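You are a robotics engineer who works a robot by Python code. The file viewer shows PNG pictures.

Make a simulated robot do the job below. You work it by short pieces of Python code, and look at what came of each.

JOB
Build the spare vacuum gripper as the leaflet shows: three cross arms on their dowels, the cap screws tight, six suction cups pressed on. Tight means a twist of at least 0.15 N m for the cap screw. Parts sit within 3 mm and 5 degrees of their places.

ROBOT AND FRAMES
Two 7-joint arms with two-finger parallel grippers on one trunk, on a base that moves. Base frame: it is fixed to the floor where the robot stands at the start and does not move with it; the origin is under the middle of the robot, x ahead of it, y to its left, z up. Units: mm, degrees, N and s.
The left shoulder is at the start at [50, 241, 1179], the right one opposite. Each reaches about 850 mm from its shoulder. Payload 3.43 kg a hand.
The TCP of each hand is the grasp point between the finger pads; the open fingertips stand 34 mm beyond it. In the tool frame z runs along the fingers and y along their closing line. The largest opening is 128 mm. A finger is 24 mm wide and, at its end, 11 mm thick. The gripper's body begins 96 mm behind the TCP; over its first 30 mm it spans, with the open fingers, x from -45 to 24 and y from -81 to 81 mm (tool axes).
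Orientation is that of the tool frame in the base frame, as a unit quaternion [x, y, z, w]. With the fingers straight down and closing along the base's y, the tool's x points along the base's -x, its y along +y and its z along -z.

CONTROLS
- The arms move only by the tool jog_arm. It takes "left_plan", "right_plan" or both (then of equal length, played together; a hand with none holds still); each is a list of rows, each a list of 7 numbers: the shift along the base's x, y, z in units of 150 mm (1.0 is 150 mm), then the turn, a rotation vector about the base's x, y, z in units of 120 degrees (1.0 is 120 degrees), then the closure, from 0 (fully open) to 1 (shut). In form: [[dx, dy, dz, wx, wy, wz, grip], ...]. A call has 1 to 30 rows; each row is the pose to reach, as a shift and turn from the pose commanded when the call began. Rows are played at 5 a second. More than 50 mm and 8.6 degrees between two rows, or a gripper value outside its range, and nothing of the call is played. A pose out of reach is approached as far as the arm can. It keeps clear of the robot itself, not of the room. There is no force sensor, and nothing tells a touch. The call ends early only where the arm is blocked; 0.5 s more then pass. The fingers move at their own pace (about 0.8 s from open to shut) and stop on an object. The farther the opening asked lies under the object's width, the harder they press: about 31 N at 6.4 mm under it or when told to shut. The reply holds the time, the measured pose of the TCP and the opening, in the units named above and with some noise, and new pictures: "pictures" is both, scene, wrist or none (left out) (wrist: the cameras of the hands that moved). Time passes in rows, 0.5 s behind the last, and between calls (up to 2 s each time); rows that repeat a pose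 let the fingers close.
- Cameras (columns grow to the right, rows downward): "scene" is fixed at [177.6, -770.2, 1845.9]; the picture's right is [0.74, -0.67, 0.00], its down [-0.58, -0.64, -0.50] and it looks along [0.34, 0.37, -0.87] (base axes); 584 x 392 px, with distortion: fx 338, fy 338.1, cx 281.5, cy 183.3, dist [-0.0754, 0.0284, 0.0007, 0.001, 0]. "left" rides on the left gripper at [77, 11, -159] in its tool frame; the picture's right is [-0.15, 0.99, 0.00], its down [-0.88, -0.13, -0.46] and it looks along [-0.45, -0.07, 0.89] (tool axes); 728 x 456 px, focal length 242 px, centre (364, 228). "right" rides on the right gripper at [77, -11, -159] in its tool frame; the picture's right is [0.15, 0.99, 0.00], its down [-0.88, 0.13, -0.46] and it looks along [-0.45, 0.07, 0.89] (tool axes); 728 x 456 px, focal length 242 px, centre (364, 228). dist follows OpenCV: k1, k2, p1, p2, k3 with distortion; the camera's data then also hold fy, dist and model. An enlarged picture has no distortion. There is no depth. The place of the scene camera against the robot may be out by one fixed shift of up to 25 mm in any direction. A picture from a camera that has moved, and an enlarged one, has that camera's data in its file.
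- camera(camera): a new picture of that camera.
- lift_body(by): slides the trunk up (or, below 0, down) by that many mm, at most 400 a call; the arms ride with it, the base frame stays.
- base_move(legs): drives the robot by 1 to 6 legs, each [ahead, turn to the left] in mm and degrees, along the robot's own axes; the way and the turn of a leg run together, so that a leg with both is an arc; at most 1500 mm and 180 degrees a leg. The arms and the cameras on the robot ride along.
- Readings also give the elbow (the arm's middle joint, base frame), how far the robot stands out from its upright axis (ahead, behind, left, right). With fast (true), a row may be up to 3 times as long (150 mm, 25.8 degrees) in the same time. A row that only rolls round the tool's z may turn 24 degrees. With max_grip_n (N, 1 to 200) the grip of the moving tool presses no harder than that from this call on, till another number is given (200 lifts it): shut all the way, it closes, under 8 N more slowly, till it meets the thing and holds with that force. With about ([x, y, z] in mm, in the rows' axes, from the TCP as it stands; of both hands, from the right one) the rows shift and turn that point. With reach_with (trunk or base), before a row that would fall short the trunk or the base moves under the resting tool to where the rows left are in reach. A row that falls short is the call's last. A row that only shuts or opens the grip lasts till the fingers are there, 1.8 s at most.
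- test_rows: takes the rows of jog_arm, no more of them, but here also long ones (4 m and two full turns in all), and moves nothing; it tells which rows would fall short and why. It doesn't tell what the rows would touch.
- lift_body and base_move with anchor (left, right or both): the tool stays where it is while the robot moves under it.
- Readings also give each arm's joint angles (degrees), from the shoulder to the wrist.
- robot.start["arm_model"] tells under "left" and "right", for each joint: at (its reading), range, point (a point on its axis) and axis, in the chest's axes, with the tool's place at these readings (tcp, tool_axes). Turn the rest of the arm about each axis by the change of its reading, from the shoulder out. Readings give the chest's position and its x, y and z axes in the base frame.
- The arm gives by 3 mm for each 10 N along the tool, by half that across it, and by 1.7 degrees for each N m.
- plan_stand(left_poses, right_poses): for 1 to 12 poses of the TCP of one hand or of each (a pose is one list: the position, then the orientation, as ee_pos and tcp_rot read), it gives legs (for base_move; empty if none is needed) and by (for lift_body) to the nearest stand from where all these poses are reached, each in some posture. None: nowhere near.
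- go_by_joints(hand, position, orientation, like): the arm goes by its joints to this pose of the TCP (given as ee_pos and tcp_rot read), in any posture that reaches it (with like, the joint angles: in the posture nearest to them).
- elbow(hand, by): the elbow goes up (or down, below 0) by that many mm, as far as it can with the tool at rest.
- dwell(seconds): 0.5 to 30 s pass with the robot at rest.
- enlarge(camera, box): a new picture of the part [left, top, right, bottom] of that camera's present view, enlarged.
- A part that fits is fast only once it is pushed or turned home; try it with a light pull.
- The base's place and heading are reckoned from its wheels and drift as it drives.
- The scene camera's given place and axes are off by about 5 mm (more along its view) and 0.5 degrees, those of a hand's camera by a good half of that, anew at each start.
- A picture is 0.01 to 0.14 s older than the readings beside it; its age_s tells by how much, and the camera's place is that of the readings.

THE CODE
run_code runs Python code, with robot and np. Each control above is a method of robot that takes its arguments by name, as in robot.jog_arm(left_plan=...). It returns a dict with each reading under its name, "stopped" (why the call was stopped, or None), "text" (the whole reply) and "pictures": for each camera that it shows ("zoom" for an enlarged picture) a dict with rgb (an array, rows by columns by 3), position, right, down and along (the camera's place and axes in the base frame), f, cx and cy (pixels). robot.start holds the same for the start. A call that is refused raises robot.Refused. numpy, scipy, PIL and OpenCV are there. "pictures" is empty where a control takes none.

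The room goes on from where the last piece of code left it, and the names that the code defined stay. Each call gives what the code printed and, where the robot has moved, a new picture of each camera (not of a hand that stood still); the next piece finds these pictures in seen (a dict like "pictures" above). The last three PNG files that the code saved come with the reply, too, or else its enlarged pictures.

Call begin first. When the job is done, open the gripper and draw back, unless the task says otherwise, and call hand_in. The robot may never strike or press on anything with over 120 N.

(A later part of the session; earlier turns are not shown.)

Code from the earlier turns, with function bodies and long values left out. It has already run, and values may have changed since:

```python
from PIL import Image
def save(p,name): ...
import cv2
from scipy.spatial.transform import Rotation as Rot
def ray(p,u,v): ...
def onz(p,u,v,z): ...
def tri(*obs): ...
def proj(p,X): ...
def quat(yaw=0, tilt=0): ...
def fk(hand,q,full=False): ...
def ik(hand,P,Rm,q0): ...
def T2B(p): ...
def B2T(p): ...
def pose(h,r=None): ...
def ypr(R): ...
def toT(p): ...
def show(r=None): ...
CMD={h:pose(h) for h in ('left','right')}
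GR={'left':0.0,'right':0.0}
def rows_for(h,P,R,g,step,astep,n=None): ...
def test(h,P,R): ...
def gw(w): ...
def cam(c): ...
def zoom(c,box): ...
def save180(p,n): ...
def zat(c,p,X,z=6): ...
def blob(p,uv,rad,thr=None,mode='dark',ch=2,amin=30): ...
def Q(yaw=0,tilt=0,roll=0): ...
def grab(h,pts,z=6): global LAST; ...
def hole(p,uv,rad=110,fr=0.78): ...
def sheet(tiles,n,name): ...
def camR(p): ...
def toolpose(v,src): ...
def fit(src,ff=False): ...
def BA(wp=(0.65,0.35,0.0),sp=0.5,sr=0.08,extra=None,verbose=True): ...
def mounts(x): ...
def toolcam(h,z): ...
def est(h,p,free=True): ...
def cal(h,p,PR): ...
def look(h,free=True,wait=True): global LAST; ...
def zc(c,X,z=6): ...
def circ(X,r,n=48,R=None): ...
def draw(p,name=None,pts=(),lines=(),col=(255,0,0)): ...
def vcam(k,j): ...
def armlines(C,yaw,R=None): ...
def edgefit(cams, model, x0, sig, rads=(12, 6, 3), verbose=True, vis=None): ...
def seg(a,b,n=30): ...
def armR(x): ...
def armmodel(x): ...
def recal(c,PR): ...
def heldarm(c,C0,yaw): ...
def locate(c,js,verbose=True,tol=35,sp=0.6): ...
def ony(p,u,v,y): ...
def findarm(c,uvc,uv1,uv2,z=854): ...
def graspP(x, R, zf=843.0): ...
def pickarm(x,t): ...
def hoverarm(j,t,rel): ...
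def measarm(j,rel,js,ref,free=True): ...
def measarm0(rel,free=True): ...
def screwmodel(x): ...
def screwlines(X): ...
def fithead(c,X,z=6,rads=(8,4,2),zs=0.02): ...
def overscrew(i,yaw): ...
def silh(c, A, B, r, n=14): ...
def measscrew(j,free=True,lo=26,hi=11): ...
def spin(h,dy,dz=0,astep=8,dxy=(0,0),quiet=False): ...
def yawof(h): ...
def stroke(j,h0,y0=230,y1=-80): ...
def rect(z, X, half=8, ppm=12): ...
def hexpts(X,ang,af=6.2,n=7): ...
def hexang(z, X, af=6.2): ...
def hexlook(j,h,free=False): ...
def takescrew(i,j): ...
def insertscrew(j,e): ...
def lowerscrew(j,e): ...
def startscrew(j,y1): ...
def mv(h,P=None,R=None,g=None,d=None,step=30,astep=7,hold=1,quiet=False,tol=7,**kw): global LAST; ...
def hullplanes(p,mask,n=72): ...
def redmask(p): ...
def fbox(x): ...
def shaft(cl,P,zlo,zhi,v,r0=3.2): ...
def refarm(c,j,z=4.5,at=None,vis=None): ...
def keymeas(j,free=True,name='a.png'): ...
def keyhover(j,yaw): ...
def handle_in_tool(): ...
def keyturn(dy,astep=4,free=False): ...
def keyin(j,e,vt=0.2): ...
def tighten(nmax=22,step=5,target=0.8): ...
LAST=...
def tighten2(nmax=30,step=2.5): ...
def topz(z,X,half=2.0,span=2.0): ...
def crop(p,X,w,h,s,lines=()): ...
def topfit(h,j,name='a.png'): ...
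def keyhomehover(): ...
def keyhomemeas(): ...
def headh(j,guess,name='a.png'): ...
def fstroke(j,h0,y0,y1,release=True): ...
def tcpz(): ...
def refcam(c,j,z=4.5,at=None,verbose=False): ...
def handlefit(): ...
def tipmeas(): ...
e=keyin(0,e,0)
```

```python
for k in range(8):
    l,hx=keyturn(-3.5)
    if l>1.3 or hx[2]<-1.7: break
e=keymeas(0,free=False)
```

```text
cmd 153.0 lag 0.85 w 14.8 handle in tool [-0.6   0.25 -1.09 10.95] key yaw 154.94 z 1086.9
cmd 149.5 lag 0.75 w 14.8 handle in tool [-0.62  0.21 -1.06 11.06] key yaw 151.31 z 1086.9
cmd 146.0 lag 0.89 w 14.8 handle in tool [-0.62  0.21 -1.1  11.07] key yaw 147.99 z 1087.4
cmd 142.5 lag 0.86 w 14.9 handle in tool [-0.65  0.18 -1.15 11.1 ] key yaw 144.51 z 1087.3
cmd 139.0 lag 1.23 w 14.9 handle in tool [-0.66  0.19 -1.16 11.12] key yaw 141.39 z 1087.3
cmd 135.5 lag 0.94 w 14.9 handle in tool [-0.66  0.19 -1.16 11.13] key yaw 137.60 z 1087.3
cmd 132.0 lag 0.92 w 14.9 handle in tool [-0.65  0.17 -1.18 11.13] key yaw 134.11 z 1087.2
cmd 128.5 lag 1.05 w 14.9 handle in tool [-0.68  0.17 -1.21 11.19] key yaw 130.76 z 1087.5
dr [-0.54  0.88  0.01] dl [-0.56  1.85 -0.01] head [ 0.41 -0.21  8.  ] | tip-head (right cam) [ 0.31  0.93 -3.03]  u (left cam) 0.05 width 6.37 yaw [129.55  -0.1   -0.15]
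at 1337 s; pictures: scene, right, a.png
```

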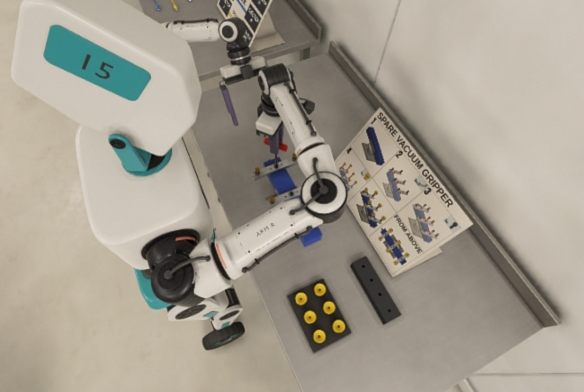

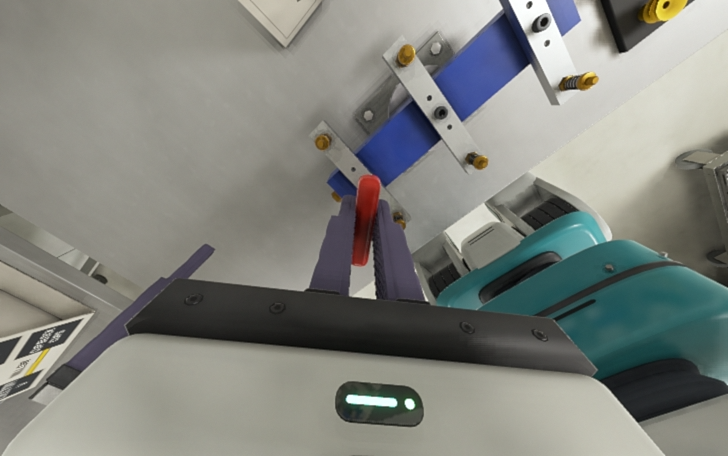

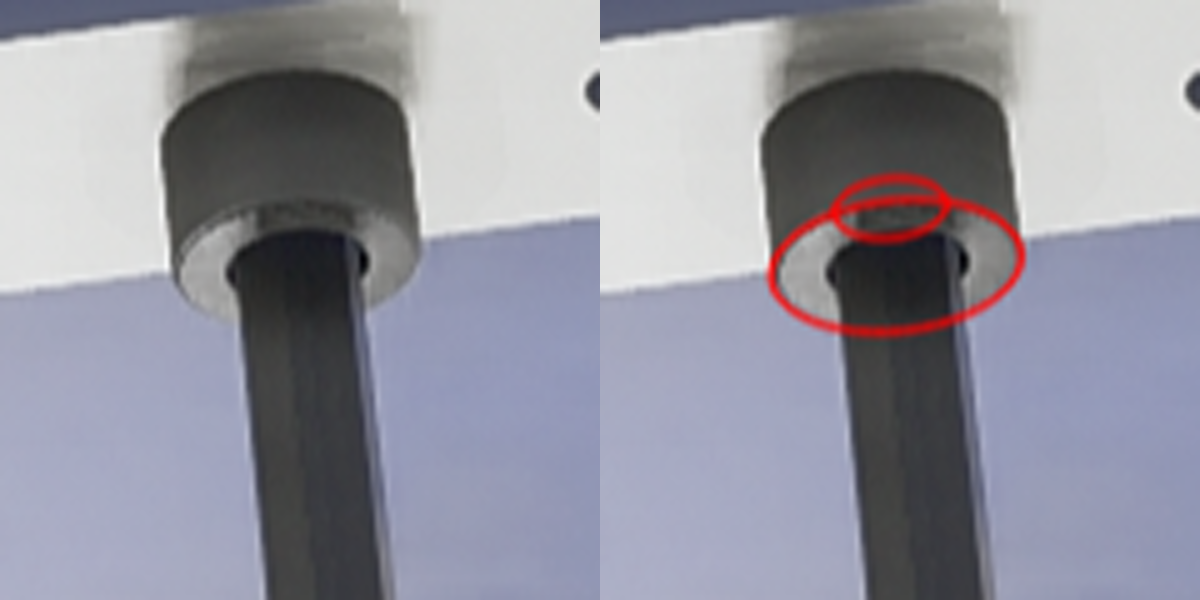

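```python
keyturn(+6)
mv('right',d=[0,0,14],step=1.5)
mv('right',d=[0,0,38],step=10)
print(handle_in_tool())
spin('right',0.3-yawof('right'),astep=15,quiet=True)
print(pose('right')[0],ypr(pose('right')[1]))
headh(0,8.0)
```

```text
cmd 134.5 lag 0.10 w 14.8 handle in tool [-0.62  0.2  -0.94 11.18] key yaw 135.54 z 1086.9
right [ 643.97 -146.49 1098.2 ] [134.44   0.06  -0.1 ] err [-1.31  1.08  0.43] w 14.8 q [103.   1. -84.  87. 102. -97. -47.]
right [ 644.54 -146.62 1136.8 ] [134.44   0.06  -0.1 ] err [-0.74  0.95  1.03] w 14.8 q [ 106.    0.  -80.   83.  105. -101.  -48.]
[-0.56  0.23 -0.8  11.13]
[ 644.03 -146.68 1135.6 ] [ 0.37  0.15 -0.21]
head top above arm 7.82 u 0.02 dl [-0.46  1.39 -0.25]
at 1344 s; pictures: scene, right, a.png
```

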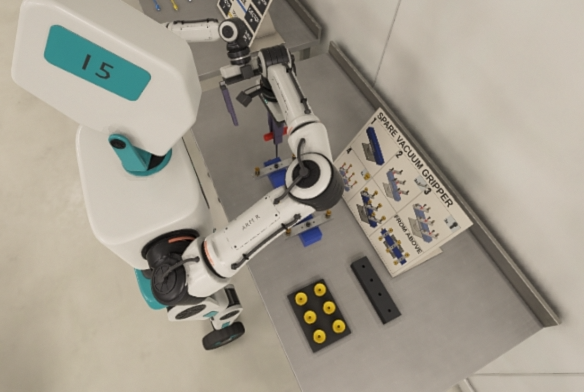

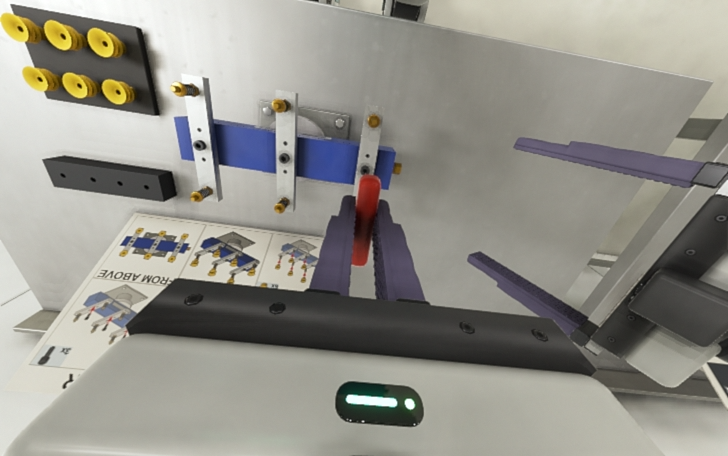

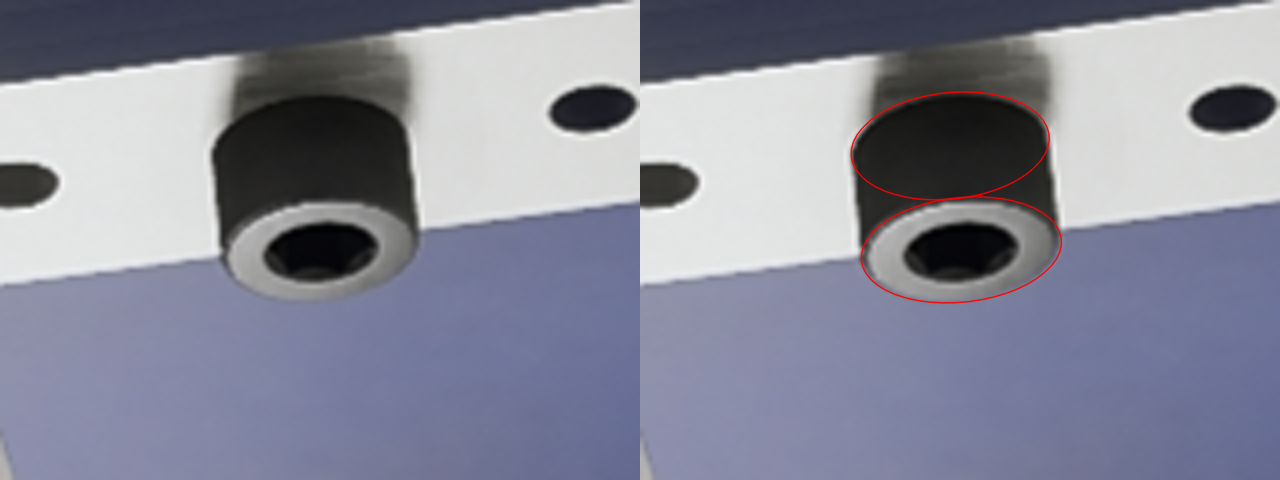

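```python
mv('right',[680,-480,1145],Q(0.3),quiet=True)
keyhomehover();e=keyhomemeas()
```

```text
left [ 740.04 -300.39 1075.3 ] [-90.03  34.86  -0.08] err [ 0.04 -0.39  0.3 ] w 127.7 q [ 81.  16. -69.  86.  93. -75. -23.]
right [ 751.23 -664.19 1006.9 ] [ 0.14  0.02 -0.11] err [-2.37  1.01  0.5 ] w 14.8 q [ 101.   64. -102.   82.   95.  -88.   16.]
block shift [-0.39 -0.7   4.54] tip-hole [-1.03  1.3   6.6 ] u by left -1.6040553519599143
at 1355 s; pictures: scene, right, left, a.png
```

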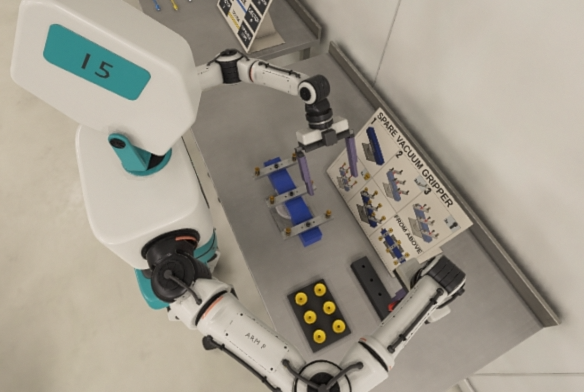

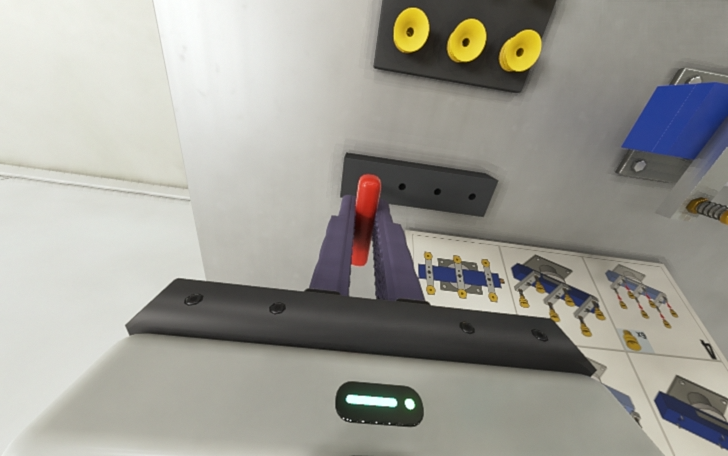

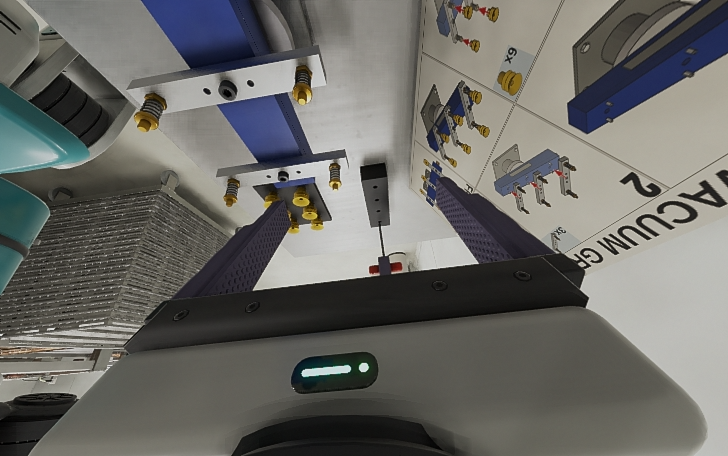

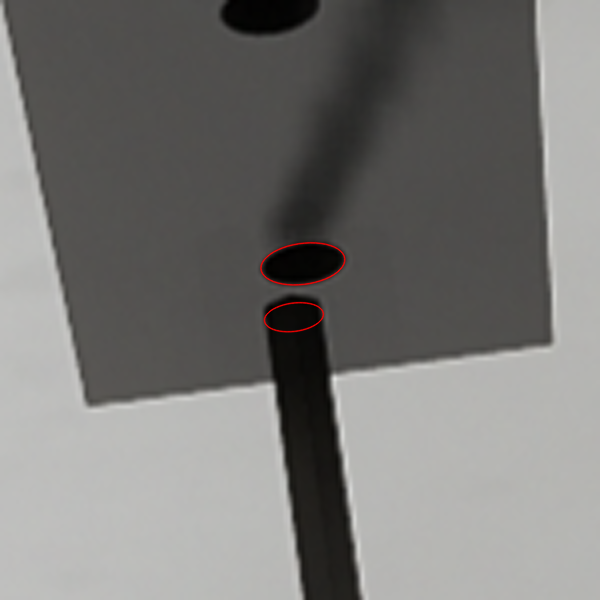

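```python
mv('right',d=[1.5,-1.3,-3],step=2);e=keyhomemeas()
```

```text
right [ 753.07 -664.64 1004.7 ] [ 0.25 -0.11 -0.02] err [-2.03  1.86  1.3 ] w 14.8 q [ 101.   64. -102.   81.   95.  -88.   16.]
block shift [-0.68 -0.76  4.54] tip-hole [1.07 0.54 3.87] u by left 0.3626263391084876
at 1356 s; pictures: scene, a.png
```

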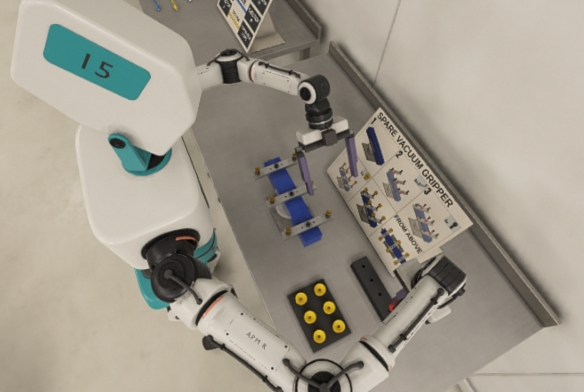

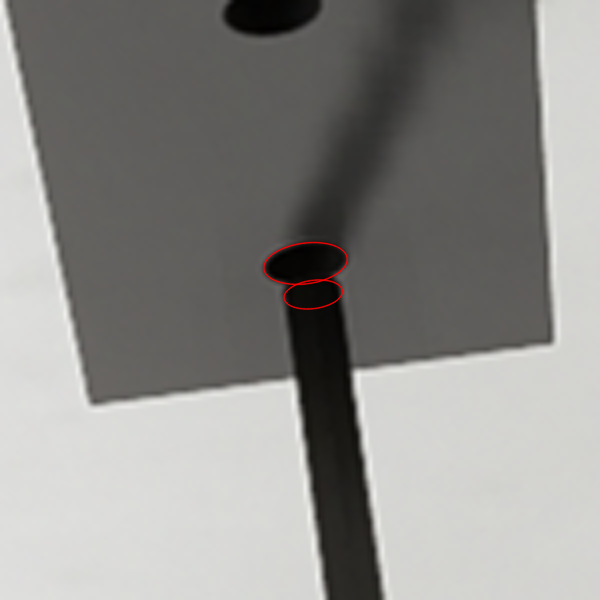

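```python
mv('right',d=[-0.3,-0.3,-9],step=1.2);e=keyhomemeas();print(handle_in_tool())
```

```text
right [ 752.78 -664.74  995.5 ] [ 0.14 -0.08 -0.24] err [-2.02  2.07  1.1 ] w 14.8 q [ 100.   64. -102.   81.   94.  -87.   16.]
block shift [-1.29 -0.98  4.53] tip-hole [ 1.68  0.23 -5.39] u by left 0.9364746160746336
[-0.34  0.08 -0.58 10.66]
at 1358 s; pictures: scene, right, a.png
```

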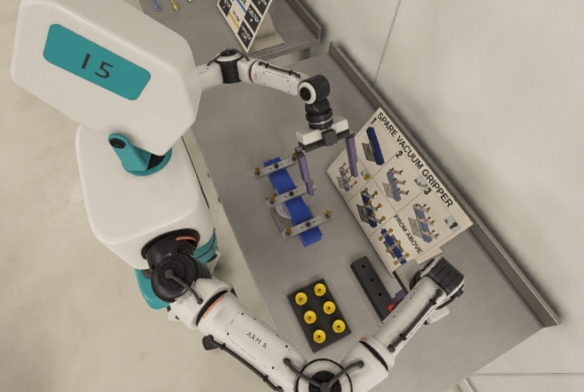

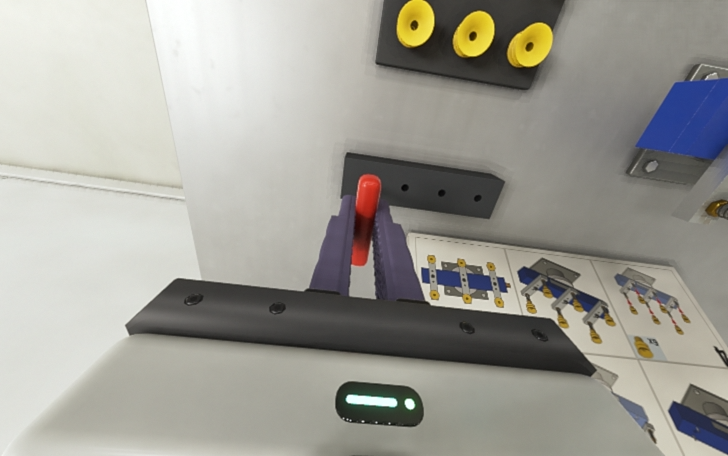

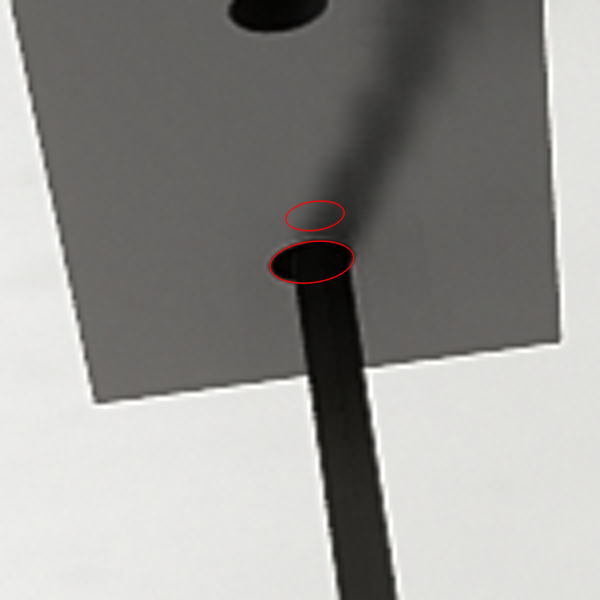

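```python
P=CMD['right'][0].copy();P[0]-=0.8;P[2]=968.0
mv('right',P,step=3)
print(handle_in_tool())
mv('right',g=gw(17),hold=2,quiet=True)
mv('right',g=gw(45),hold=3)
mv('right',d=[0,0,90],step=15)
mv('left',[645,-100,1100],Q(-90,35))
x,d=handlefit()
```

```text
right [ 751.7  -664.98  968.6 ] [ 0.25  0.02 -0.11] err [-2.29  1.82  0.6 ] w 14.8 q [  96.   64. -103.   81.   94.  -83.   16.]
[-0.29  0.1  -0.59 10.55]
right [ 751.61 -665.02  968.6 ] [ 0.25  0.02 -0.11] err [-2.39  1.79  0.6 ] w 45.2 q [  96.   64. -103.   81.   94.  -83.   16.]
right [ 752.27 -665.75 1059.5 ] [ 0.03  0.05 -0.34] err [-1.73  1.06  1.5 ] w 45.2 q [104.  64. -98.  80.  95. -96.  16.]
left [ 645.59  -99.54 1101.1 ] [-90.17  34.8    0.13] err [0.59 0.46 1.1 ] w 127.7 q [ 74.  56. -58. 119. 108. -80. -27.]
handle [ 759.61 -664.46    0.2 ] 0.21 d [6.73 1.59]
at 1367 s; pictures: scene, right, left, a.png
```

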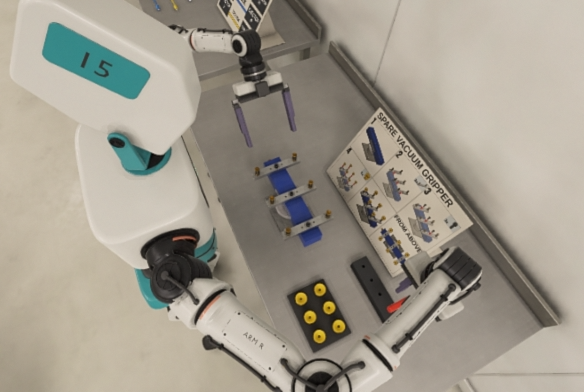

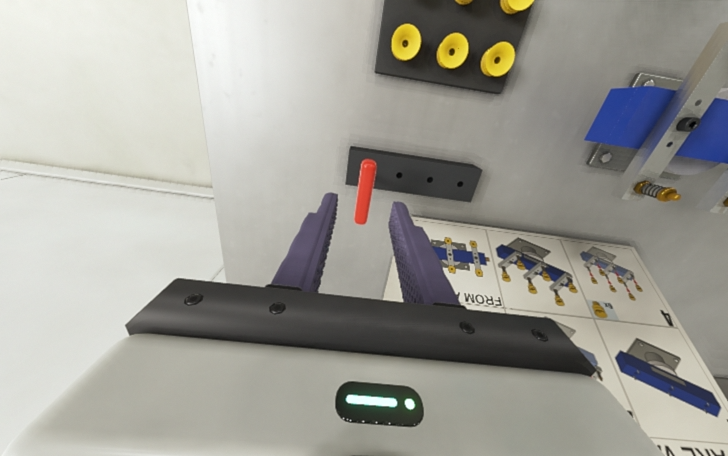

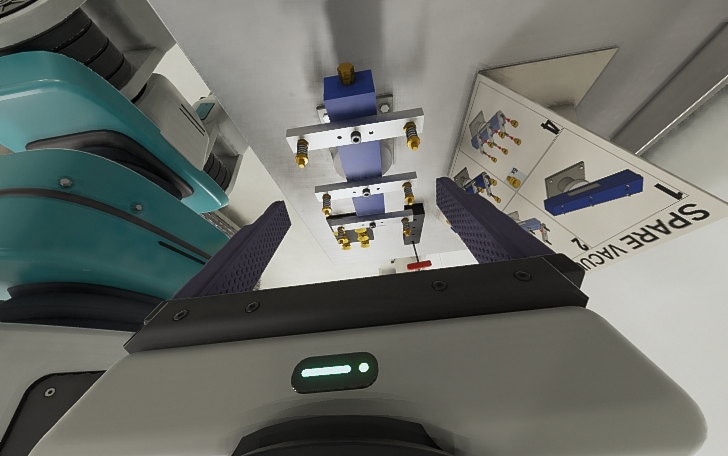

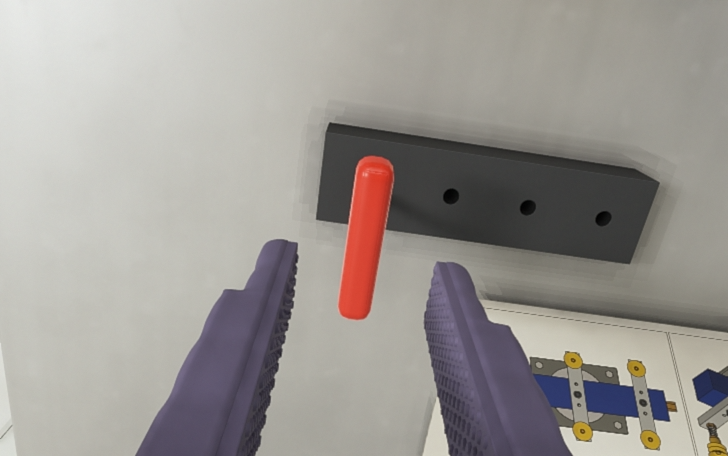

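```python
mv('right',[640,-580,1060],Q(0),g=gw(70),quiet=True)
mv('right',[610,-580,960],Q(0),quiet=True)
c1=look('right');z1=zc(c1,[567,-580,880],2.2);save(z1,'a.png')
z1b=zc(c1,[590,-580,880],6);save(z1b,'b.png')
import inspect
```

```text
at 1371 s; pictures: scene, right, a.png, b.png
```

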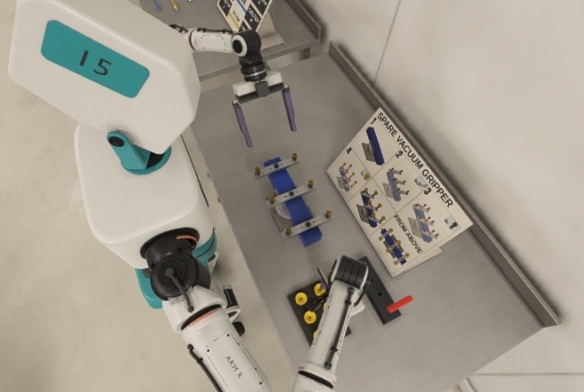

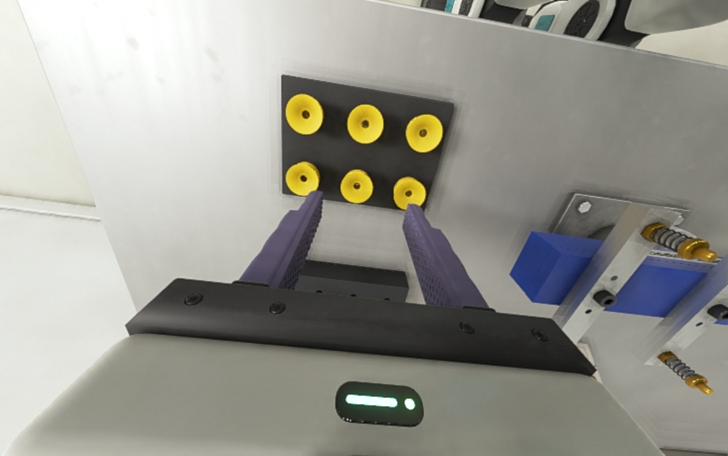

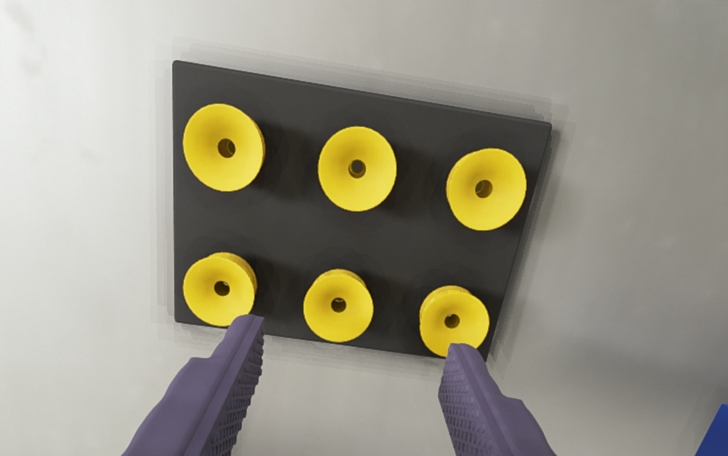

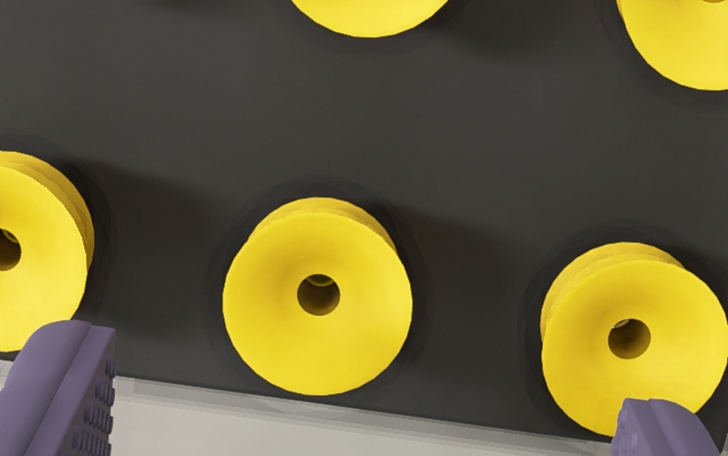

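```python
def tr(h,P,R):
    rows=rows_for(h,np.array(P,float),R,GR[h],60,15,max(1,int(np.ceil(max(np.linalg.norm(np.array(P)-CMD[h][0])/60,np.degrees((R*CMD[h][1].inv()).magnitude())/15)))))
    print(robot.test_rows(**{h+'_plan':rows})['text'][:500])
mv('right',[590,-700,1010],Q(0),quiet=True)
c2=look('right');z2=zc(c2,[567,-580,880],2.5);save(z2,'a.png')
tr('right',[567,-740,960],Q(90,45))
tr('right',[567,-740,960],Q(70,45))
```

```text
every row is in reach
every row is in reach
at 1373 s; pictures: scene, right, a.png
```

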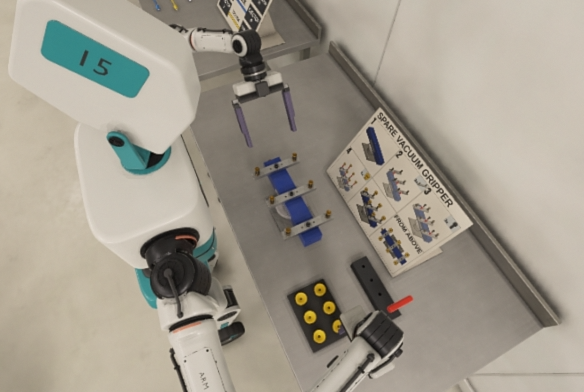

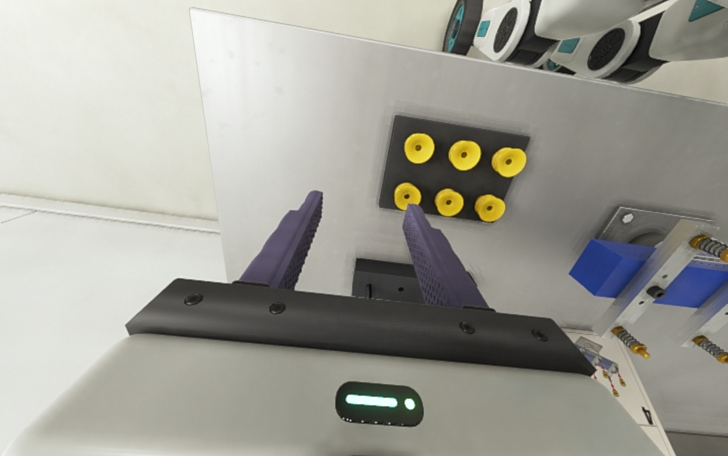

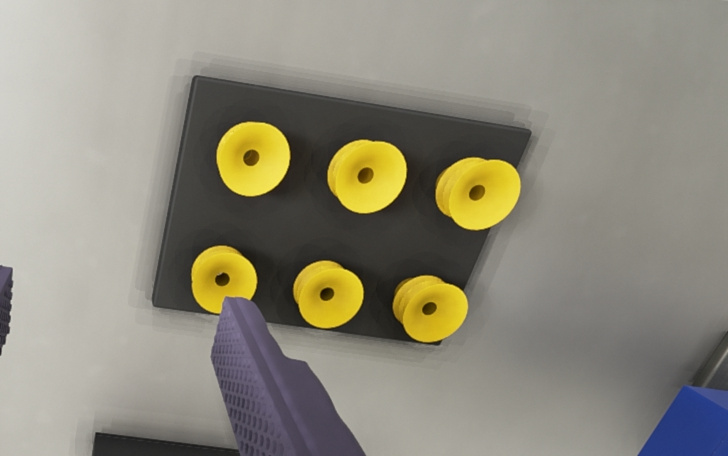

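```python
mv('right',[567,-740,980],Q(90,45),g=gw(110))
mv('right',[567,-725,915],Q(90,45),step=20)
print(LAST.get('right_elbow'))
c3=look('right');z3=zc(c3,[567,-600,875],3);save180(z3,'a.png')
z3b=zc(c3,[595,-630,872],6);save180(z3b,'b.png')
```

```text
right [ 565.8 -739.9  980.7] [89.83 45.17 -0.11] err [-1.2  0.1  0.7] w 110.3 q [ 104.   94. -118.   70.  135.  -97. -116.]
right [ 566.98 -722.67  916.6 ] [89.66 45.26  0.06] err [-0.02  2.33  1.6 ] w 110.3 q [  96.   90. -125.   70.  142.  -85. -124.]
[68.4, -830.9, 1212.6]
at 1378 s; pictures: scene, right, a.png, b.png
```

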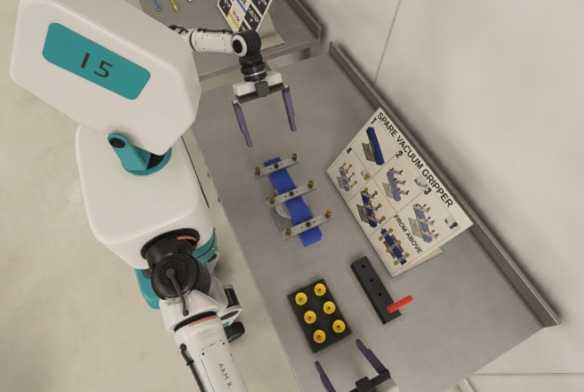

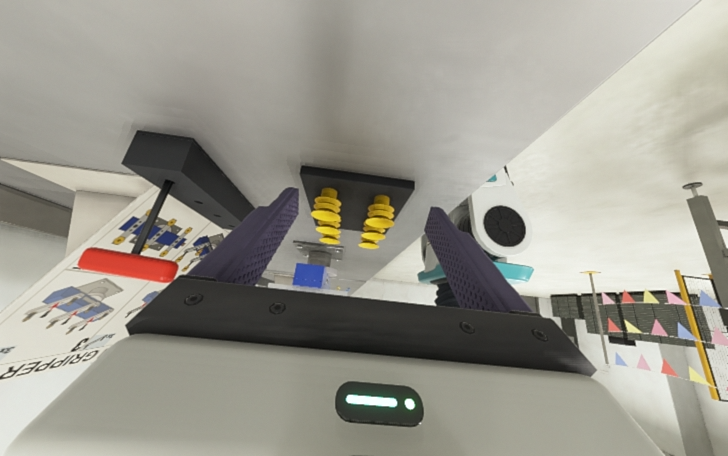

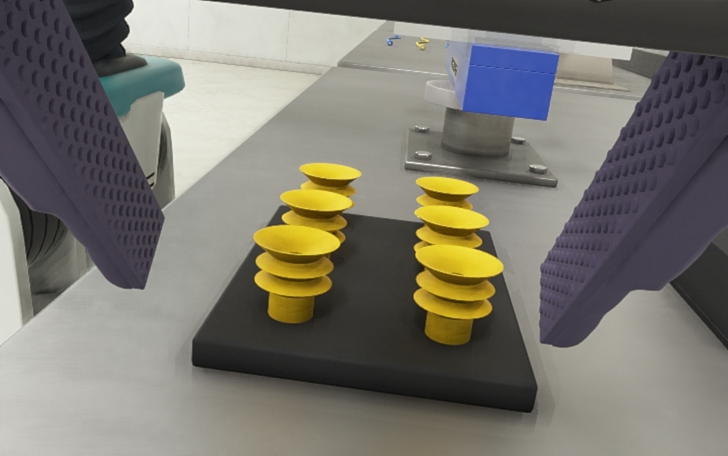

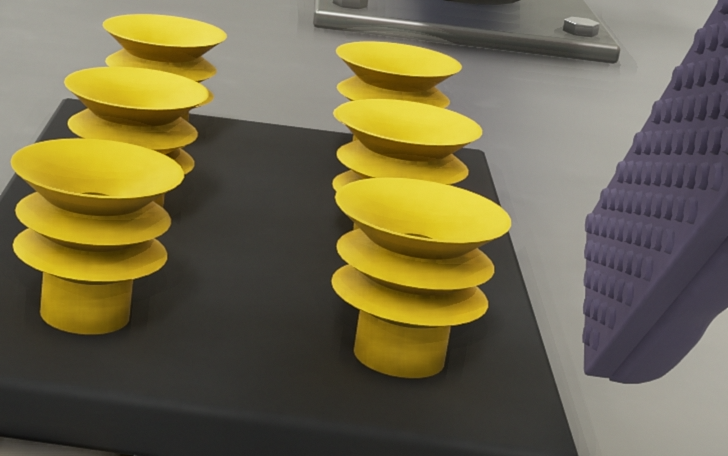

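```python
px1=[(224,147),(357,168),(486,189),(220,290),(338,306),(454,322)]
px2=[(254,158),(369,176),(484,194),(224,282),(331,297),(435,311)]
CU=[]
for a,b in zip(px1,px2):
    X,r=tri((z1,*a),(z2,*b));print(X,r);CU.append(X)
CUP=[]
for X in CU:
    x=edgefit([z1,z2],lambda x:[circ(x[:3],x[3],60)],np.r_[X,15],np.array([3,3,3,2.]),rads=(5,3,2));CUP.append(x)
CUP=np.array(CUP)
for k in (0,3):
    x=edgefit([z1,z2,z3,z3b],lambda x:[circ(x[:3],x[3],60)],CUP[k],np.array([3,3,3,2.]),rads=(8,4,2))
x=CUP[3]
im=draw(z3b,lines=[circ(x[:3]-[0,0,h],r) for h,r in ((0,x[3]),(10,13.5),(17,13.5),(32,8))]);Image.fromarray(im[::-1,::-1]).save('a.png')
```

```text
[ 543.32 -641.19  881.47] [0.33 0.33]
[ 543.18 -586.76  881.36] [0.24 0.24]
[ 542.86 -532.89  884.46] [0.36 0.36]
[ 603.36 -640.91  880.9 ] [0.05 0.05]
[ 602.18 -586.65  883.47] [0.1 0.1]
[ 601.6  -532.46  883.95] [0.05 0.05]
fit [ 543.93 -641.49  882.03   16.15] n 121 med px 0.43
fit [ 543.74 -586.79  883.57   15.96] n 124 med px 0.27
fit [ 543.32 -532.91  885.07   15.97] n 122 med px 0.4
fit [ 603.47 -641.21  883.25   15.95] n 112 med px 0.23
fit [ 603.03 -586.67  883.69   16.09] n 123 med px 0.16
fit [ 602.62 -532.39  884.4    15.98] n 118 med px 0.18
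fit [ 544.48 -641.66  880.62   16.21] n 240 med px 0.43
fit [ 603.79 -641.41  881.55   16.23] n 215 med px 0.66
at 1378 s; pictures: a.png
```

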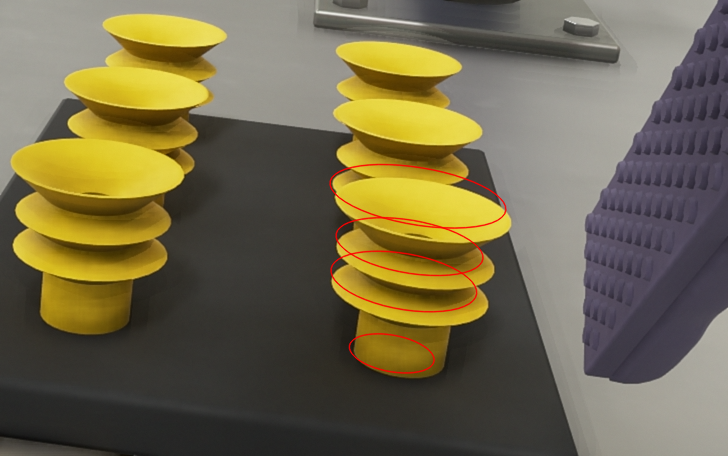

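```python
def arc(c,X,r,a0,a1,n=24,R=None):
    # angles measured from the direction toward the camera
    d=c['position']-np.array(X);b=np.arctan2(d[1],d[0]);a=b+np.radians(np.linspace(a0,a1,n));q=np.c_[r*np.cos(a),r*np.sin(a),0*a]
    return np.array(X)+q
ims=[]
for k in (3,0):
    def m(x):
        X=np.array([x[0],-641.4,x[1]])
        return [circ(X,x[2],60),arc(z3b,X-[0,0,x[3]],x[4],-110,110,40),arc(z3b,X-[0,0,x[5]],x[6],-110,110,40),arc(z3b,X-[0,0,x[7]],x[8],-85,85,30)]+silh(z3b,X-[0,0,x[7]-1],X-[0,0,x[7]-6],x[8],8)
    x=edgefit([z3b],m,np.array([CUP[k][0]+1.2,879.5,16.2,10,14.7,17.5,14.7,31.5,8.6]),np.ones(9)*3,rads=(8,4,2))
    ims+=m(x)
im=draw(z3b,lines=ims);Image.fromarray(im[::-1,::-1]).save('a.png')
```

```text
fit [604.84 880.79  16.03   9.53  14.47  16.71  14.36  27.82   8.56] n 176 med px 0.15
fit [544.8  880.52  16.02   9.52  14.53  16.59  14.48  27.23   8.56] n 181 med px 0.13
at 1378 s; pictures: a.png
```

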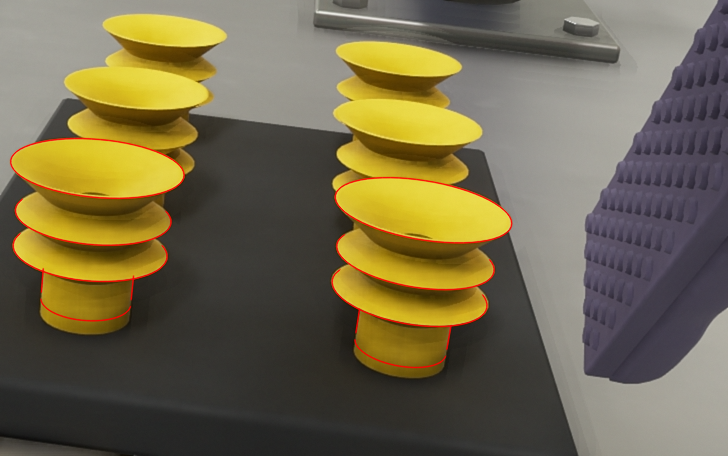

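```python
def lipfit(c,X,z=6,zs=1.5,rads=(8,4,2),verbose=True):
    zz=zc(c,X,z);x=edgefit([zz],lambda x:[circ(x,16.0,72)],np.array(X,float),np.array([3,3,zs]),rads=rads,verbose=verbose);return x,zz
def cuplines(X,R=None):
    R=Rot.identity() if R is None else R
    return [circ(np.array(X)-R.apply([0,0,h]),r,48,R) for h,r in ((0,16),(9.5,14.5),(16.6,14.5),(30,8.5))]
mv('right',[567,-725,990],Q(90,45),quiet=True)
mv('right',[600,-640,990],Q(90),g=gw(44),quiet=True)
mv('right',[603,-532.4,940],Q(90))
c=look('right');x,z=lipfit(c,[603,-532.4,881.5]);print(c['PR'][0]);draw(z,'a.png',lines=cuplines(x)[:1])
for k in (4,1,2):
    lipfit(c,np.r_[CUP[k][:2],881.5],zs=3)
```

```text
right [ 601.   -530.32  941.3 ] [89.81 -0.    0.  ] err [-2.    2.08  1.3 ] w 43.8 q [  92.   75. -103.  128.   84.  -81.  -37.]
fit [ 604.95 -531.86  881.68] n 73 med px 0.17
[ 602.21 -531.27  940.91]
fit [ 605.25 -586.8   881.6 ] n 75 med px 0.11
fit [ 545.23 -587.1   881.59] n 75 med px 0.12
fit [ 544.79 -532.08  881.38] n 67 med px 0.21
at 1383 s; pictures: scene, right, a.png
```

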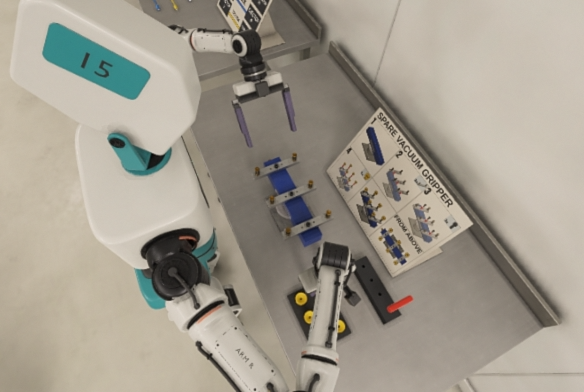

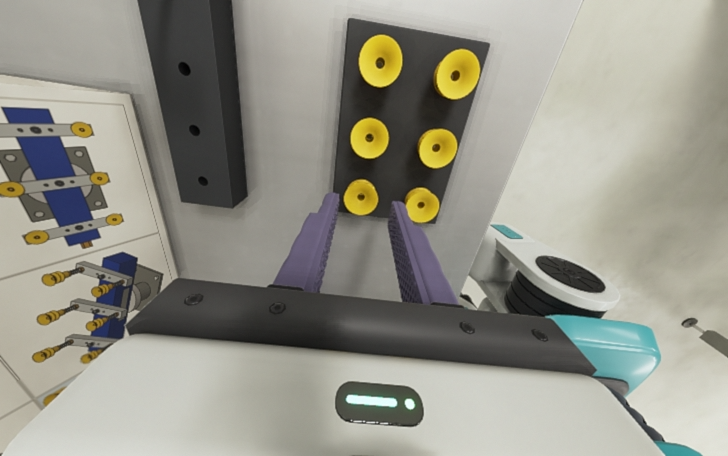

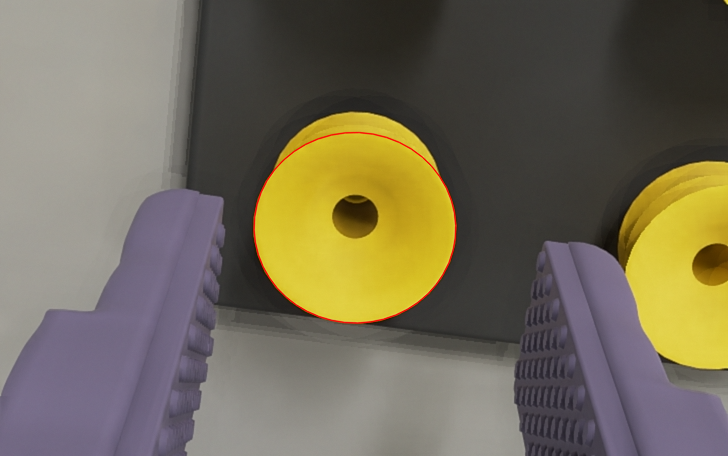

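```python
def cup_in_tool(x0=(0,0,12,0,0),name=None,verbose=True):
    z=robot.enlarge(camera='right',box=[303,172,425,248])['pictures']['zoom'];z=toolcam('right',z)
    def m(x):
        R=Rot.from_euler('xy',x[3:5],degrees=True);X=x[:3]
        return [circ(X,16,72,R)]+[X+R.apply(np.c_[r*np.cos(a),r*np.sin(a),h+0*a]) for h,r,a in ((16.6,14.45,np.radians(np.linspace(-45,35,20))),(9.5,14.5,np.radians(np.linspace(-30,20,12))))]+[circ(X+R.apply([0,0,BH]),BR,30,R)]
    x0=np.array(x0,float)
    x1=edgefit([z],lambda x:[circ(x,16,72)],x0[:3],np.array([3,3,3.]),rads=(14,8,4,2),verbose=False)
    x=edgefit([z],m,np.r_[x1,x0[3:]],np.array([3,3,3,5,5.]),rads=(5,3,2),verbose=verbose)
    if name: draw(z,name,lines=m(x))
    return x
y=edgefit([z],lambda y:[circ([y[0],y[1],x[2]-y[2]],y[3],40)],np.array([x[0],x[1],6,3.7]),np.array([.05,.05,3,1]),rads=(10,5,3));BH,BR=y[2],y[3]
d=x[:2]-c['PR'][0][:2]
mv('right',np.r_[CMD['right'][0][:2]+d,925],quiet=True)
mv('right',np.r_[CMD['right'][0][:2],893],step=8)
robot.dwell(seconds=0.5);ct=cup_in_tool(name='a.png')
```

```text
fit [ 604.95 -531.86    6.48    3.73] n 44 med px 0.02
right [ 604.06 -532.26  893.4 ] [89.97  0.07  0.09] err [-1.67  0.73  0.4 ] w 43.8 q [  86.   74. -106.  124.   78.  -75.  -37.]
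fit [ 0.78  0.31  8.81 -0.99 -6.12] n 114 med px 0.44
at 1385 s; pictures: scene, right, a.png
```

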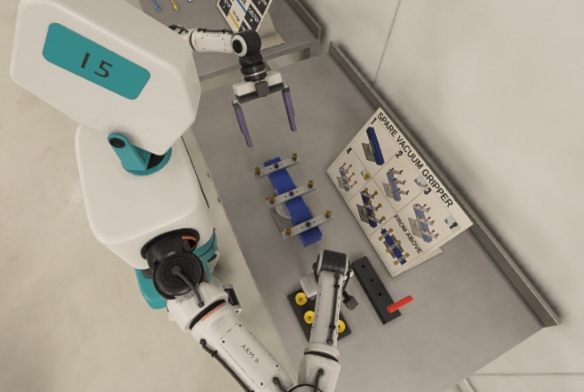

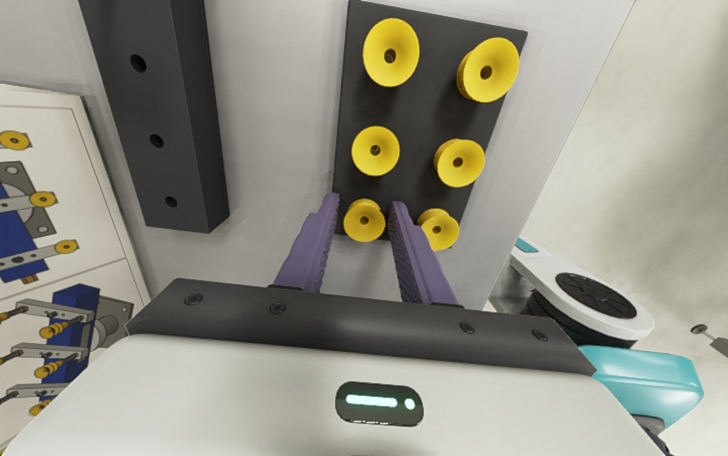

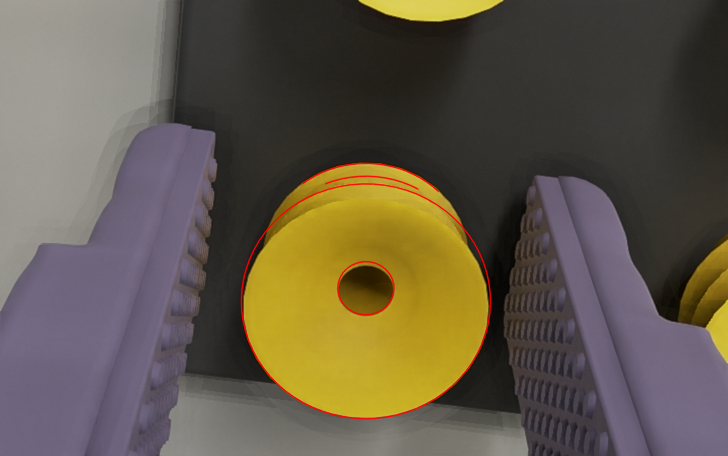

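```python
def cupm(x):
    R=Rot.from_euler('xy',x[3:5],degrees=True);X=x[:3]
    return [X+R.apply(np.c_[r*np.cos(a),r*np.sin(a),h+0*a]) for h,r,a in ((0,16,np.radians(np.linspace(100,255,50))),(16.6,14.45,np.radians(np.linspace(-50,35,30))),(BH,BR,np.radians(np.linspace(0,360,40))),(0,16,np.radians(np.linspace(255,280,8))),(0,16,np.radians(np.linspace(72,100,8))))]
def cup_in_tool(z0=12,name=None,verbose=True):
    z=robot.enlarge(camera='right',box=[303,172,425,248])['pictures']['zoom'];z=toolcam('right',z)
    im=np.asarray(z['rgb']).astype(float);Y=(im[...,0]>1.6*im[...,2]+25)&(im[...,1]>1.3*im[...,2]+15)
    lum=cv2.GaussianBlur(im[...,:2].mean(2),(0,0),2);yy=ndi.binary_fill_holes(Y)
    u0=proj(z,[0,0,z0+BH]);Yg,Xg=np.mgrid[:456,:728];near=np.hypot(Xg-u0[0],Yg-u0[1])<65
    th=0.68*np.median(lum[near]);dk=near&(lum<th);lb,n=ndi.label(dk);k=1+np.argmax(ndi.sum(dk,lb,range(1,n+1)));cy,cx=ndi.center_of_mass(lb==k)
    B=onz(z,cx,cy,z0+BH)
    x=edgefit([z],cupm,np.r_[B[:2],z0,0,0],np.array([3,3,3,5,5.]),rads=(7,4,2),verbose=verbose)
    if name: draw(z,name,lines=cupm(x))
    return x
import scipy.ndimage as ndi
ct=cup_in_tool(name='a.png')
mv('right',g=gw(36),hold=2,quiet=True)
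mv('right',g=gw(22),hold=5)
ct=cup_in_tool(name='b.png')
```

```text
fit [-1.48  0.66 11.22  0.02  0.29] n 141 med px 0.04
right [ 603.81 -532.13  893.8 ] [89.97  0.07  0.09] err [-1.92  0.85  0.8 ] w 30.0 q [  86.   74. -106.  124.   78.  -75.  -37.]
fit [-1.64  0.19 11.2   0.64  0.45] n 140 med px 0.16
at 1388 s; pictures: scene, right, a.png, b.png
```

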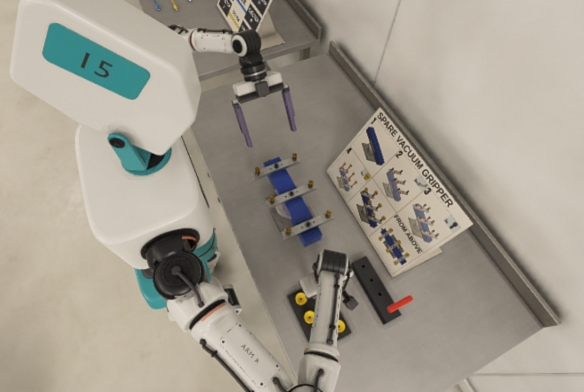

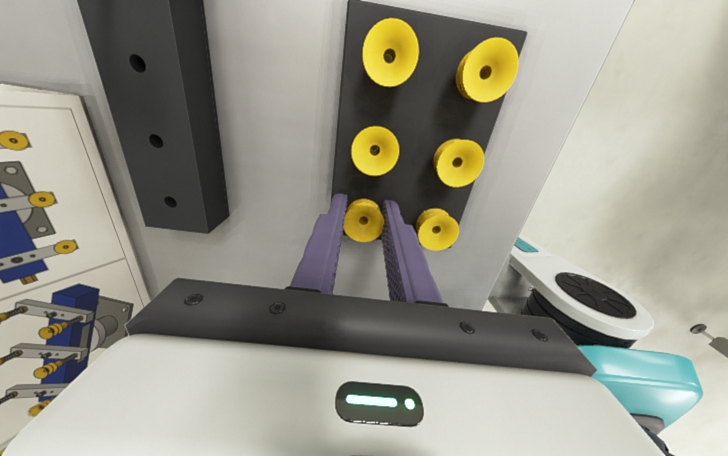

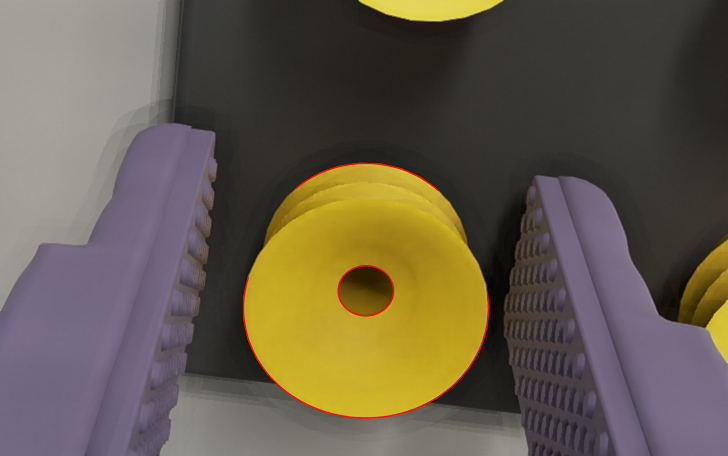

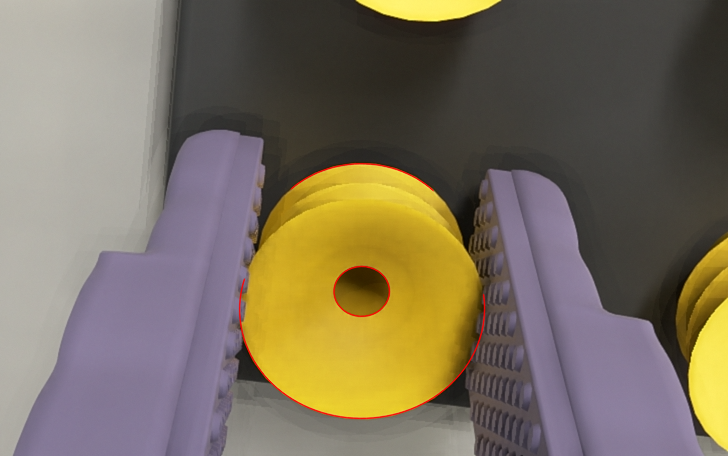

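```python
mv('right',d=[0,0,15],step=2.5)
ct=cup_in_tool()
mv('right',d=[0,0,60],step=15)
ct=cup_in_tool(name='a.png')
c=look('right');save(zc(c,[605,-532,852],4),'b.png')
```

```text
right [ 603.81 -531.81  907.7 ] [89.97  0.07  0.09] err [-1.92  1.17 -0.3 ] w 30.0 q [  87.   74. -104.  125.   80.  -77.  -38.]
fit [-1.65  0.23 11.24  1.03  0.97] n 139 med px 0.17
right [ 602.93 -531.68  969.  ] [89.97  0.07  0.09] err [-2.81  1.3   1.  ] w 30.0 q [ 93.  76. -98. 128.  88. -86. -38.]
fit [-1.82  0.24 11.58  0.91  1.14] n 139 med px 0.2
at 1391 s; pictures: scene, right, a.png, b.png
```

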